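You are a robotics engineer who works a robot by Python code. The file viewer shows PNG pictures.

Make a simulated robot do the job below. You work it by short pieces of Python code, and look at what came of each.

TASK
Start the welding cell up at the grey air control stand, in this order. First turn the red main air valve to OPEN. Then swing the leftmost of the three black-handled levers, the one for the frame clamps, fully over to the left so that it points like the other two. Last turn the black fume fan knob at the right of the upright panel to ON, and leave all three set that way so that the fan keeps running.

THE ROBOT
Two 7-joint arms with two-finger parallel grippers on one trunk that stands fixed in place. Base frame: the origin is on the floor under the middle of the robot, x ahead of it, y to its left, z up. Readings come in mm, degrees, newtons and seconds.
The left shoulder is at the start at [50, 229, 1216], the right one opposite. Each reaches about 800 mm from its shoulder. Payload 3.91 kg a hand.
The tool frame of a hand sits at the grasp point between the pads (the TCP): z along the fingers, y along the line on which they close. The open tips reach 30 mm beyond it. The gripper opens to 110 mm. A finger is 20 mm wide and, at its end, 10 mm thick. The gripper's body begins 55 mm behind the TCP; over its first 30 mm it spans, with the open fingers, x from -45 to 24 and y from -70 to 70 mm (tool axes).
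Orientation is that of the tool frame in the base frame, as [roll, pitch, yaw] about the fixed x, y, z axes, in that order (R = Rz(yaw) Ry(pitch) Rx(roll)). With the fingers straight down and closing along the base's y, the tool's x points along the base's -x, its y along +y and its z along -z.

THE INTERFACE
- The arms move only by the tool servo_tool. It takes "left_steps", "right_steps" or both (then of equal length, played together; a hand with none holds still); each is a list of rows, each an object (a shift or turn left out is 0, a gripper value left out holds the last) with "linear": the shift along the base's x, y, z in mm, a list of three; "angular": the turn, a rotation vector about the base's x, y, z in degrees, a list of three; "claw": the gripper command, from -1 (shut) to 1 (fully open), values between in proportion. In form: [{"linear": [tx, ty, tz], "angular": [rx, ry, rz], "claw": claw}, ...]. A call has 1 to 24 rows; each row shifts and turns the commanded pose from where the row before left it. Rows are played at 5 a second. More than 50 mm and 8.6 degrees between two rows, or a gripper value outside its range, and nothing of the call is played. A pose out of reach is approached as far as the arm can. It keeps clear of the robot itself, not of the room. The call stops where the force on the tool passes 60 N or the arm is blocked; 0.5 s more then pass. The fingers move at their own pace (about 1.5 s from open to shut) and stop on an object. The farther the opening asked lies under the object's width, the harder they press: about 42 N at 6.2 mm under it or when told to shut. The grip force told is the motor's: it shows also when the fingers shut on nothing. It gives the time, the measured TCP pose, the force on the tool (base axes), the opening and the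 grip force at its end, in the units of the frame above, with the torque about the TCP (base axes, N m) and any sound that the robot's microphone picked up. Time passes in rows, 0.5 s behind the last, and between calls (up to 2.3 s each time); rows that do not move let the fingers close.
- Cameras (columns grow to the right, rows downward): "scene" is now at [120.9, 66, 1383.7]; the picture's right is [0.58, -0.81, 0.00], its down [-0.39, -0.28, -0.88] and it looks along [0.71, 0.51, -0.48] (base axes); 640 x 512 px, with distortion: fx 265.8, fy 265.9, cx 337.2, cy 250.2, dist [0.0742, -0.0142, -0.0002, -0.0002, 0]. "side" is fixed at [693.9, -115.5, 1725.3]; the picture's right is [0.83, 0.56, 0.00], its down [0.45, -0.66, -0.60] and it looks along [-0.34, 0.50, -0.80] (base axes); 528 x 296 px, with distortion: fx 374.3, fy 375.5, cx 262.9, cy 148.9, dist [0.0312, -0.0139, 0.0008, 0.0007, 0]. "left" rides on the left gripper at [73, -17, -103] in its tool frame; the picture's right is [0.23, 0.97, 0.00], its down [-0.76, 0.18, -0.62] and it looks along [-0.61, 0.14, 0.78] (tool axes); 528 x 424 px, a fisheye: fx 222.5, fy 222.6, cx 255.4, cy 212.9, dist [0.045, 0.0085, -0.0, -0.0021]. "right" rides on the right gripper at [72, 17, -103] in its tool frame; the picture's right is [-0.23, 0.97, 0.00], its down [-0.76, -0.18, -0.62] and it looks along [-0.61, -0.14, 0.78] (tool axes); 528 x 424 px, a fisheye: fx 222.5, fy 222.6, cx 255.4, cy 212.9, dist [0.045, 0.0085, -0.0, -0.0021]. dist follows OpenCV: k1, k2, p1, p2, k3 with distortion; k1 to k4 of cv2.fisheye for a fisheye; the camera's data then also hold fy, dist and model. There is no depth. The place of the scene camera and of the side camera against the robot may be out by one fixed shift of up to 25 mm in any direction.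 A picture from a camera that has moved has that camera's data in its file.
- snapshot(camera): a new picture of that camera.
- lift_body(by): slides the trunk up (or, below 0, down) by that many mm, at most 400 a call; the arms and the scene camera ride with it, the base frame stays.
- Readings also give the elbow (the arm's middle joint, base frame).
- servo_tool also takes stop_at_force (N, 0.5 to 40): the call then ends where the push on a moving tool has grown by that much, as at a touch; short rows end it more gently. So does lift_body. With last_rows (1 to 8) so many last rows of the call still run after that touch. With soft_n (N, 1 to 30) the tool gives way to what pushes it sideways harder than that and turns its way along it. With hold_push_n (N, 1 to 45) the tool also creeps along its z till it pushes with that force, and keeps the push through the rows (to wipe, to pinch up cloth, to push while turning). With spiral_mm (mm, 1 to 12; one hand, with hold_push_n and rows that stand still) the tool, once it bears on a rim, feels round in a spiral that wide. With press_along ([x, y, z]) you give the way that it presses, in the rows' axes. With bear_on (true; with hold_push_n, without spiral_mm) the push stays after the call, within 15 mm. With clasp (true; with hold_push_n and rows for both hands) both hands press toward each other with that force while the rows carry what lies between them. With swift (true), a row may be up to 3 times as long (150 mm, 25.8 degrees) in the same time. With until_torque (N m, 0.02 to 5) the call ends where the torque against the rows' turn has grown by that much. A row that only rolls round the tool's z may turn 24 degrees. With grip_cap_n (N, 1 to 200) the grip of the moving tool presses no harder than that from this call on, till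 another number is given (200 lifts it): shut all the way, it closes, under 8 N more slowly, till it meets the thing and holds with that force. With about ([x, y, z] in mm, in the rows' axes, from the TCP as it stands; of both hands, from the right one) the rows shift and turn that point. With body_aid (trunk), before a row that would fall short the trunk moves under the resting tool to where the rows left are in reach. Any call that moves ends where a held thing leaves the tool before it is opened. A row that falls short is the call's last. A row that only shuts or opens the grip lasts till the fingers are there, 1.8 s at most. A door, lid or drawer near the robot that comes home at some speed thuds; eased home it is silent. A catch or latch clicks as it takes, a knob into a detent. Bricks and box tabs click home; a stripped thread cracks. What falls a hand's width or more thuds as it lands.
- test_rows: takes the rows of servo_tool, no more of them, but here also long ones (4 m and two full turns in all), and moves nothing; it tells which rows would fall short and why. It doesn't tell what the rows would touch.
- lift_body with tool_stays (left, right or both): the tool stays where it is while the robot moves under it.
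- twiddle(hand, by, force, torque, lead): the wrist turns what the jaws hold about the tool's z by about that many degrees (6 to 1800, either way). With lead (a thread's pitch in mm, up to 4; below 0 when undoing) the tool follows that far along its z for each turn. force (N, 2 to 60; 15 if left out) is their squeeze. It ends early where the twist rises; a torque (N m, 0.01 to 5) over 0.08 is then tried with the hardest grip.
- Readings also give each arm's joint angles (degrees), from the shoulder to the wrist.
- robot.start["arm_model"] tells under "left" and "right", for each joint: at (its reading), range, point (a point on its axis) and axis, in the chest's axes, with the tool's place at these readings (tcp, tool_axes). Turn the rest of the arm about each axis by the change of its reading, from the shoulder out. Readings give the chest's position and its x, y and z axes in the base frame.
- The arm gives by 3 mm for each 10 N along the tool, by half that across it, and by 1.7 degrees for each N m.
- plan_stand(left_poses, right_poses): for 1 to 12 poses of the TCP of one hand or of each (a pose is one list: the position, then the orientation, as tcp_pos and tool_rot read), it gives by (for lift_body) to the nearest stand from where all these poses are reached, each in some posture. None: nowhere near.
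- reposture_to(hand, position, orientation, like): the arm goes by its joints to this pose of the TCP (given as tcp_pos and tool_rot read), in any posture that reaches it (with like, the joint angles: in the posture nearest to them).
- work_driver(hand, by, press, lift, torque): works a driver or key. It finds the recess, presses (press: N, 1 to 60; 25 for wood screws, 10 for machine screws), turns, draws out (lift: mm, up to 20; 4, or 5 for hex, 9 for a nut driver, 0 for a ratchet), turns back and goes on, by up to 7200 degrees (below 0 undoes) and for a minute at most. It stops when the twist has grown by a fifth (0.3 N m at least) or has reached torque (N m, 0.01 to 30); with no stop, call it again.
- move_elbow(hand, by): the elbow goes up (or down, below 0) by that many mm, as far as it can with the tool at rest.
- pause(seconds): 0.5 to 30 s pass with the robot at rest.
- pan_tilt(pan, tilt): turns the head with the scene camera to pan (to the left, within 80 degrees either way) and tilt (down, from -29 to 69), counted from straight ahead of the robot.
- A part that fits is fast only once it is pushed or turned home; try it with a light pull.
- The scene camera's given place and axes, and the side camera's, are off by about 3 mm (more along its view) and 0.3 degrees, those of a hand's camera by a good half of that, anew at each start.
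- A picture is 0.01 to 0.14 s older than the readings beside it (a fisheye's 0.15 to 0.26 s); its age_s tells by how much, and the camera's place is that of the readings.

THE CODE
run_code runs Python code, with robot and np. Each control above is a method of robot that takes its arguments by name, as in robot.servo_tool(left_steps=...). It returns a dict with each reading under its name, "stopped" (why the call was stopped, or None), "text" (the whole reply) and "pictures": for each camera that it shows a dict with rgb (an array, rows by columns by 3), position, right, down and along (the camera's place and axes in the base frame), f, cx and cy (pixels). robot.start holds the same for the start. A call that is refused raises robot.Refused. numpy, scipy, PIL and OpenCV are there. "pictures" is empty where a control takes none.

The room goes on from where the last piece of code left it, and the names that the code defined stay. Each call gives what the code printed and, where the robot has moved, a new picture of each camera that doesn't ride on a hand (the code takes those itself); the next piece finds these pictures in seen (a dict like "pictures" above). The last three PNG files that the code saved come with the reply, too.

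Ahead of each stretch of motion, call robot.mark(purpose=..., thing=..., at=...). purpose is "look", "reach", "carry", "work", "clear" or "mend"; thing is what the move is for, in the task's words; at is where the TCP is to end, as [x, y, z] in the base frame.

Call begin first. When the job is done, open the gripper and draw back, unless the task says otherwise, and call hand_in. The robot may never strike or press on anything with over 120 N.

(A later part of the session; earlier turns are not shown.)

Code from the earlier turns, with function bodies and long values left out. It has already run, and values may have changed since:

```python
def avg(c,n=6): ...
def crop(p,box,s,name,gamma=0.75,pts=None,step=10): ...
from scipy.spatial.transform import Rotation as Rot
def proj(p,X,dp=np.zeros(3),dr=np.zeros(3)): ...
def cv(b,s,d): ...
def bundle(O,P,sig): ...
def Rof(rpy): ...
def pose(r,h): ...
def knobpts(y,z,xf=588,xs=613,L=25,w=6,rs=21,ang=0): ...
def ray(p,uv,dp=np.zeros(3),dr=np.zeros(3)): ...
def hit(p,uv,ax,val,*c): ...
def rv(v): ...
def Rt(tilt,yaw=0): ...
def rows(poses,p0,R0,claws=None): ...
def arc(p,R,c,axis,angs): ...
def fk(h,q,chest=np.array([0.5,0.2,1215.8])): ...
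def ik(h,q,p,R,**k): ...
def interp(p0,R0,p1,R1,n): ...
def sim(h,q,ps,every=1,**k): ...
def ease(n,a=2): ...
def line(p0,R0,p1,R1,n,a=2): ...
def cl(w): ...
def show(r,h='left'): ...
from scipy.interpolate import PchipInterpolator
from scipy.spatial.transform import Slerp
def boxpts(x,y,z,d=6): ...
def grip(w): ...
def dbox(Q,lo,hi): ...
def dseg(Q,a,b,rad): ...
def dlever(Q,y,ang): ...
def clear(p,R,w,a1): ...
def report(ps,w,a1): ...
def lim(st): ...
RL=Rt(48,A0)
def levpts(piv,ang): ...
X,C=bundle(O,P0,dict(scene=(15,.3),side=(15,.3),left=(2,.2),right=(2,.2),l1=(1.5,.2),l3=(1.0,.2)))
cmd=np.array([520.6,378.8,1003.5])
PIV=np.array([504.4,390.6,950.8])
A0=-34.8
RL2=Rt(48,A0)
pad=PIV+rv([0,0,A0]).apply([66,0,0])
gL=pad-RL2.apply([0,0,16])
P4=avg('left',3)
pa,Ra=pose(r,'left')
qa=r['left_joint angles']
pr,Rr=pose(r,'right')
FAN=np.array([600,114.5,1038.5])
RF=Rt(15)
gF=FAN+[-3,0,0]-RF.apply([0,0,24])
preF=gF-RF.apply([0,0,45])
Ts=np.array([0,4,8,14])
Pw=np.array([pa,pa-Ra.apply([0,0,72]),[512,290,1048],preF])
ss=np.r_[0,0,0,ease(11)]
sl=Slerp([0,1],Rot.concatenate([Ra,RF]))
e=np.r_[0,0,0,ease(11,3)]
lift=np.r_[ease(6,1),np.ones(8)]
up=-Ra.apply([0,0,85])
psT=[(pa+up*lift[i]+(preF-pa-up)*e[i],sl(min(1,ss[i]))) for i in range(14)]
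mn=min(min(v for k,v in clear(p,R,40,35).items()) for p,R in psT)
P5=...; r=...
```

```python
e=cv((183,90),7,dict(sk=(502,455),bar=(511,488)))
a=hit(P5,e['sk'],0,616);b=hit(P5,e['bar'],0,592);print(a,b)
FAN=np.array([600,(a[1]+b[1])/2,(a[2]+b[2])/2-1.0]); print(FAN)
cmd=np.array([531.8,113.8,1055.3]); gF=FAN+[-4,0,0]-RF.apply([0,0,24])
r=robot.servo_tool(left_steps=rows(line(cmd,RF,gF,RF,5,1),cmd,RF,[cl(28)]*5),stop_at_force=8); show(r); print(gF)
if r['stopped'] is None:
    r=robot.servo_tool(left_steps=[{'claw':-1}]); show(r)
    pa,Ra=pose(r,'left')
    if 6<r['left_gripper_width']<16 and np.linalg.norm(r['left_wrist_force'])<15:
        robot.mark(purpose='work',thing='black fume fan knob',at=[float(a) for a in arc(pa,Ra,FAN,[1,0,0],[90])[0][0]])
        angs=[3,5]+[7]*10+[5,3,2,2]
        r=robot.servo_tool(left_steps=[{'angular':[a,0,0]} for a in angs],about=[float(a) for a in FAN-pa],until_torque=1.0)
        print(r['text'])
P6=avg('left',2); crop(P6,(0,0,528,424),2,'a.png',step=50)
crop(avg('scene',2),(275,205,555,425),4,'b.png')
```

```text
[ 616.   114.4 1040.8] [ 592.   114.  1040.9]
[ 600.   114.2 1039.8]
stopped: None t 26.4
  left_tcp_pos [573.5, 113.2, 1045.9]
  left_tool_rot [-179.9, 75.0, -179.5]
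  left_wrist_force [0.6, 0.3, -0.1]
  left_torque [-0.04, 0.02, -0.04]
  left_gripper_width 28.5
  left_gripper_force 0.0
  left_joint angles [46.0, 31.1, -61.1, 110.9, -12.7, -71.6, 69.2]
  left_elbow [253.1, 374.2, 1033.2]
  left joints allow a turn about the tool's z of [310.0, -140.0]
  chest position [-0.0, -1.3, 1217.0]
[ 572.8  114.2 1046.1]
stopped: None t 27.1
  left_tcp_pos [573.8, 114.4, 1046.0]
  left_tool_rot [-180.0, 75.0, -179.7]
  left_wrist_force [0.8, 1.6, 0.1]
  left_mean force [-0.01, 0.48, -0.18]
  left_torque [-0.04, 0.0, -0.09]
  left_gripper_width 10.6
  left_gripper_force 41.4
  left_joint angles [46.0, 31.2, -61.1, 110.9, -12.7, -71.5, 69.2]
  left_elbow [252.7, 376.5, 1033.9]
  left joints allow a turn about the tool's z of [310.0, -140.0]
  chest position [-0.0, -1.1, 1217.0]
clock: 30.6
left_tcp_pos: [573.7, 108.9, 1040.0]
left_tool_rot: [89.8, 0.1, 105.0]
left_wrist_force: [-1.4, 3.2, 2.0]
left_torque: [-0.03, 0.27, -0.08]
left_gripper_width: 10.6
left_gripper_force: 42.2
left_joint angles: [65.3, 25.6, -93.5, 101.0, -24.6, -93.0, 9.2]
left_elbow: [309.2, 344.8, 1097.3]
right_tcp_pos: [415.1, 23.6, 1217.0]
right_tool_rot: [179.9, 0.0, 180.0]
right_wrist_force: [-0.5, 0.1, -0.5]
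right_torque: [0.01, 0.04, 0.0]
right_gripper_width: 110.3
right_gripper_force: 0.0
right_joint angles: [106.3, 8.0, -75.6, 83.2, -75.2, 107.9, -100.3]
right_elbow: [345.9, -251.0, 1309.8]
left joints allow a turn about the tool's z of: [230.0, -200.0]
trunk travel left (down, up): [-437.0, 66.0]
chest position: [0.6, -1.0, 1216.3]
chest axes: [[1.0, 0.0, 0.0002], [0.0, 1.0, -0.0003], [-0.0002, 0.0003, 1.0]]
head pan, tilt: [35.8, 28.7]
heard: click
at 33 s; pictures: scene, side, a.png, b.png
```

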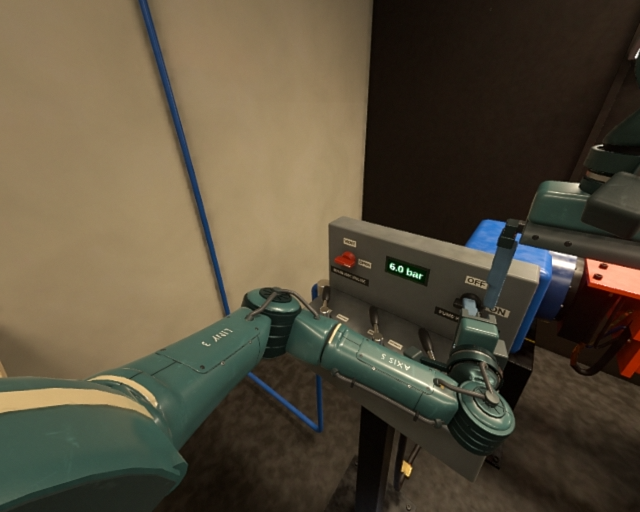

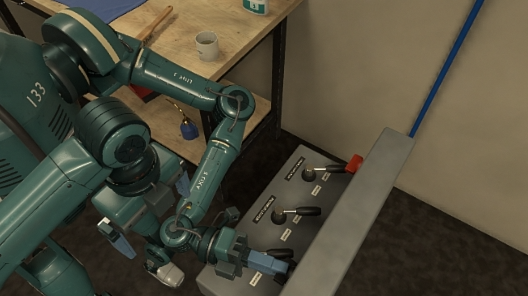

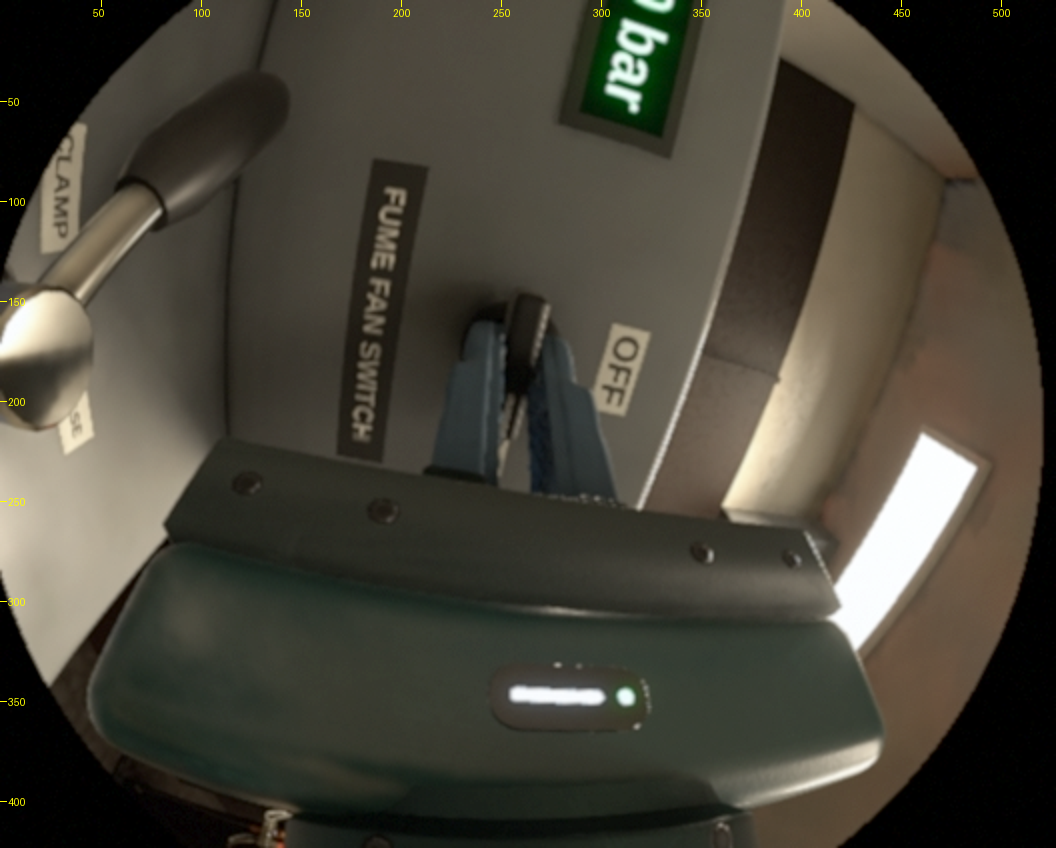

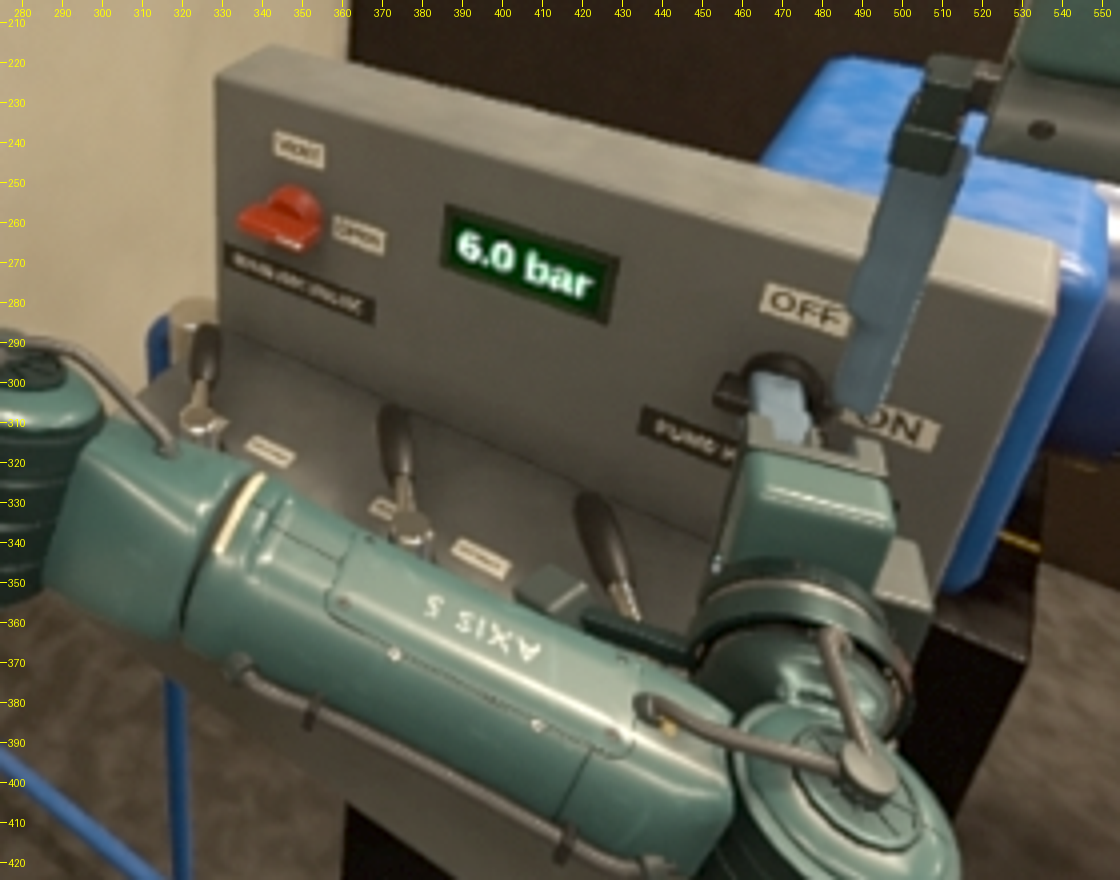

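```python
pa,Ra=pose(r,'left'); end=np.array([465,100,1068.])
ps=line(pa,Ra,end,Ra,7,2)
st=rows(ps,pa,Ra,[cl(45),cl(60),1,1,1,1,1])
t=robot.test_rows(left_steps=st); print(t['text']); report(ps,110,35)
if 'every row' in t['text']:
    robot.mark(purpose='clear',thing='black fume fan knob',at=[float(a) for a in end])
    r=robot.servo_tool(left_steps=[{'claw':cl(40)}]+st); print(r['text'])
P7=avg('left',3); crop(P7,(0,0,528,424),2,'a.png',step=50)
PS=avg('scene',3); crop(PS,(275,205,555,425),4,'b.png')
PD=avg('side',3); crop(PD,(190,110,430,296),4,'c.png',pts=np.vstack([proj(PD,levpts(np.array([504.5,y,950.5]),35)[:4],*C['side']) for y in (390.7,250.7,129.8)]))
```

```text
every row is in reach
0 [ 566.5  108.3 1041.9] {'desk': 52, 'panel': 24, 'valve': 232, 'l1': 197, 'l2': 76, 'l3': 11, 'fan': 27}
1 [ 552.   107.1 1045.6] {'desk': 56, 'panel': 39, 'valve': 242, 'l1': 202, 'l2': 88, 'l3': 15, 'fan': 24}
2 [ 530.2  105.3 1051.2] {'desk': 61, 'panel': 60, 'valve': 258, 'l1': 212, 'l2': 107, 'l3': 22, 'fan': 33}
3 [ 508.5  103.6 1056.8] {'desk': 67, 'panel': 82, 'valve': 262, 'l1': 224, 'l2': 124, 'l3': 27, 'fan': 51}
4 [ 486.7  101.8 1062.4] {'desk': 73, 'panel': 104, 'valve': 269, 'l1': 238, 'l2': 126, 'l3': 32, 'fan': 72}
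5 [ 472.2  100.6 1066.1] {'desk': 76, 'panel': 118, 'valve': 274, 'l1': 247, 'l2': 128, 'l3': 39, 'fan': 86}
6 [ 465.  100. 1068.] {'desk': 78, 'panel': 126, 'valve': 277, 'l1': 252, 'l2': 129, 'l3': 43, 'fan': 93}
clock: 37.6
left_tcp_pos: [463.7, 98.5, 1067.7]
left_tool_rot: [89.5, 0.1, 105.0]
left_wrist_force: [0.9, -0.2, -0.4]
left_torque: [-0.03, 0.02, 0.02]
left_gripper_width: 109.9
left_gripper_force: 0.0
left_joint angles: [57.8, 26.7, -90.9, 122.4, -34.0, -110.3, -2.5]
left_elbow: [291.5, 348.7, 1065.6]
right_tcp_pos: [415.4, 23.3, 1216.8]
right_tool_rot: [179.9, 0.0, 180.0]
right_wrist_force: [-0.2, 0.5, 0.0]
right_torque: [0.04, 0.02, 0.0]
right_gripper_width: 110.3
right_gripper_force: 0.2
right_joint angles: [106.4, 7.9, -75.5, 83.1, -75.1, 108.0, -100.3]
right_elbow: [346.5, -251.9, 1309.5]
left joints allow a turn about the tool's z of: [180.0, -210.0]
trunk travel left (down, up): [-437.0, 66.0]
chest position: [-1.0, -0.9, 1216.0]
chest axes: [[1.0, 0.0, 0.0], [0.0, 1.0, 0.0], [0.0, 0.0, 1.0]]
head pan, tilt: [35.8, 28.7]
at 43 s; pictures: scene, side, a.png, b.png, c.png
```

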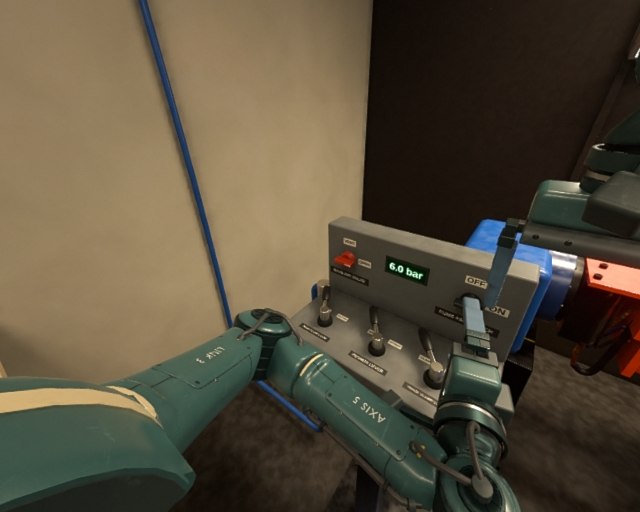

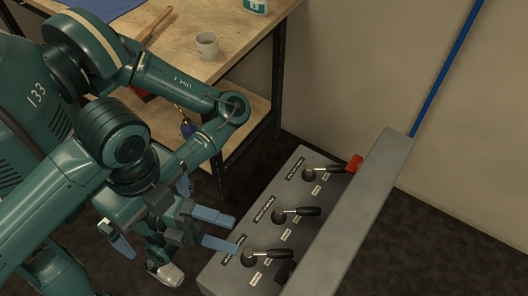

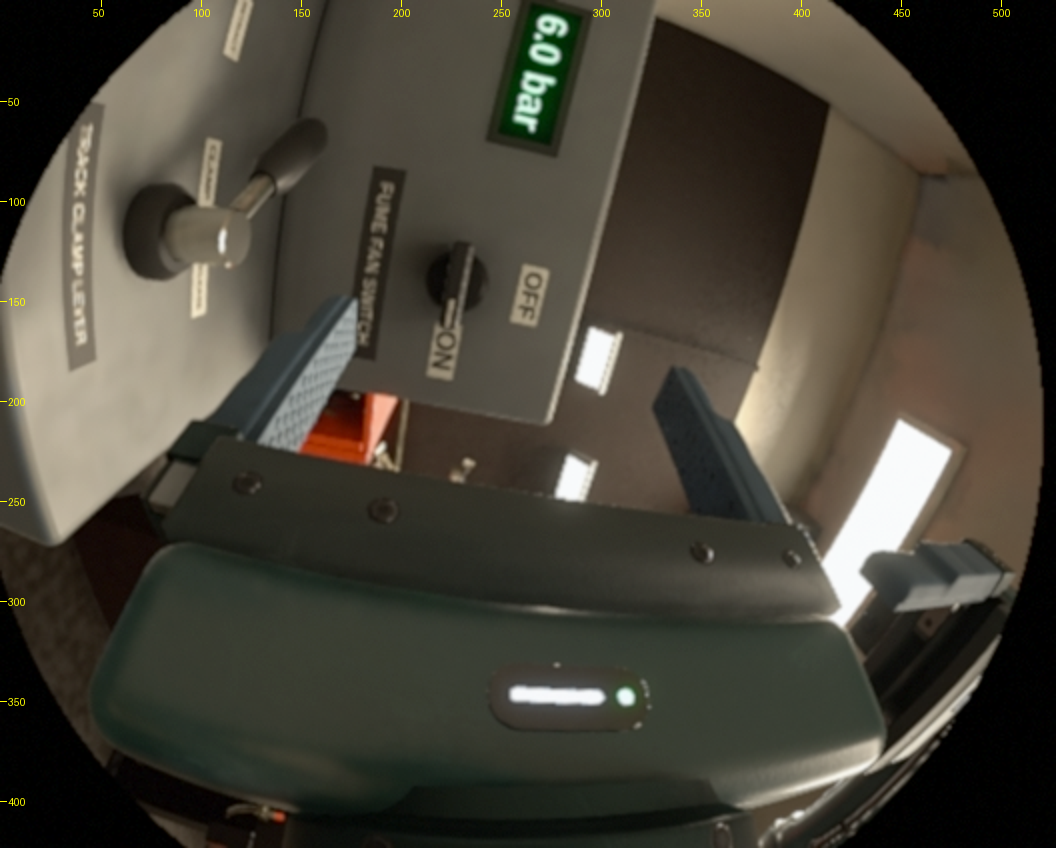

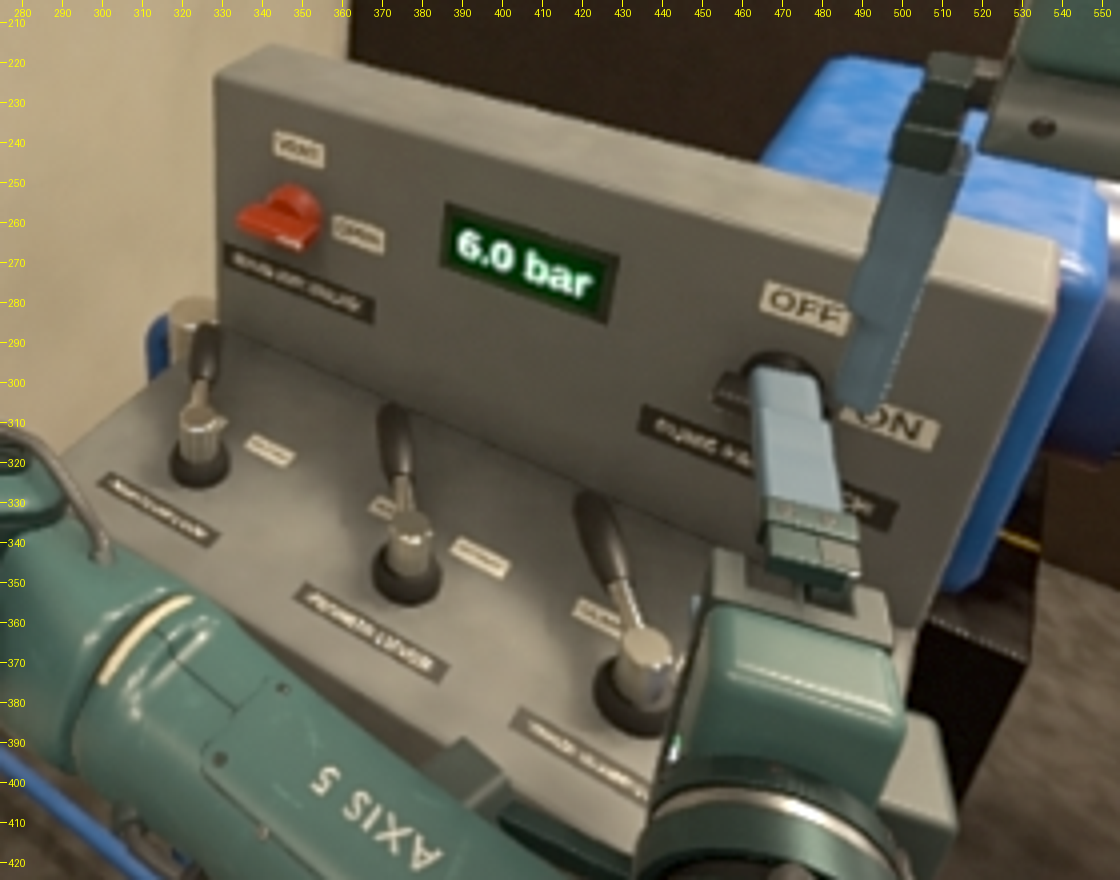

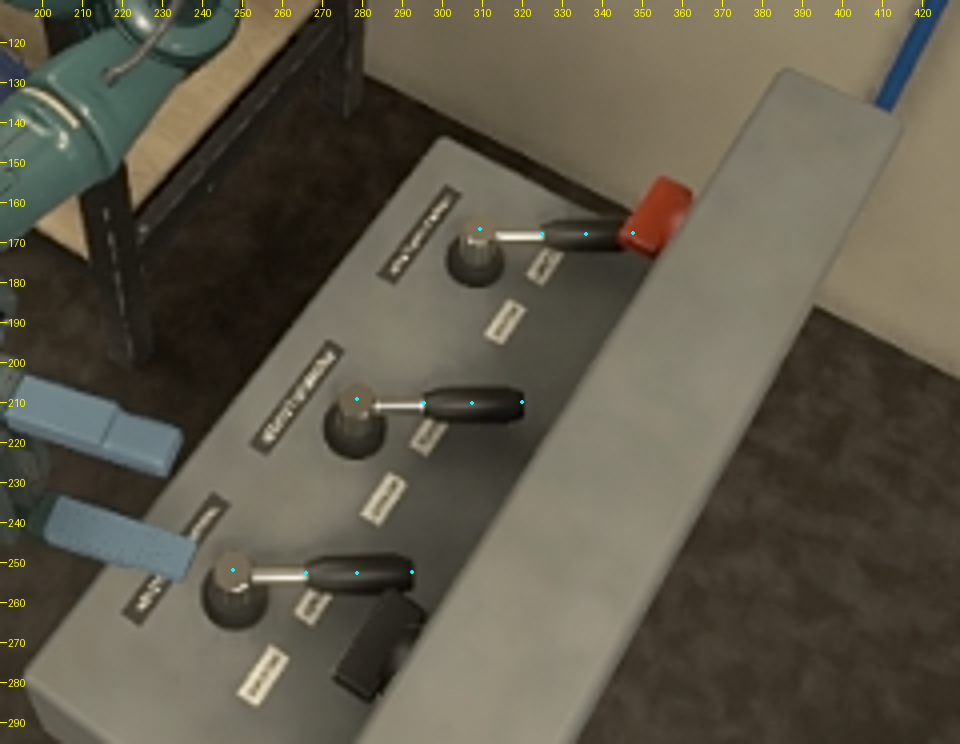

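Request:
hand_in()

```text
Handed in.
```

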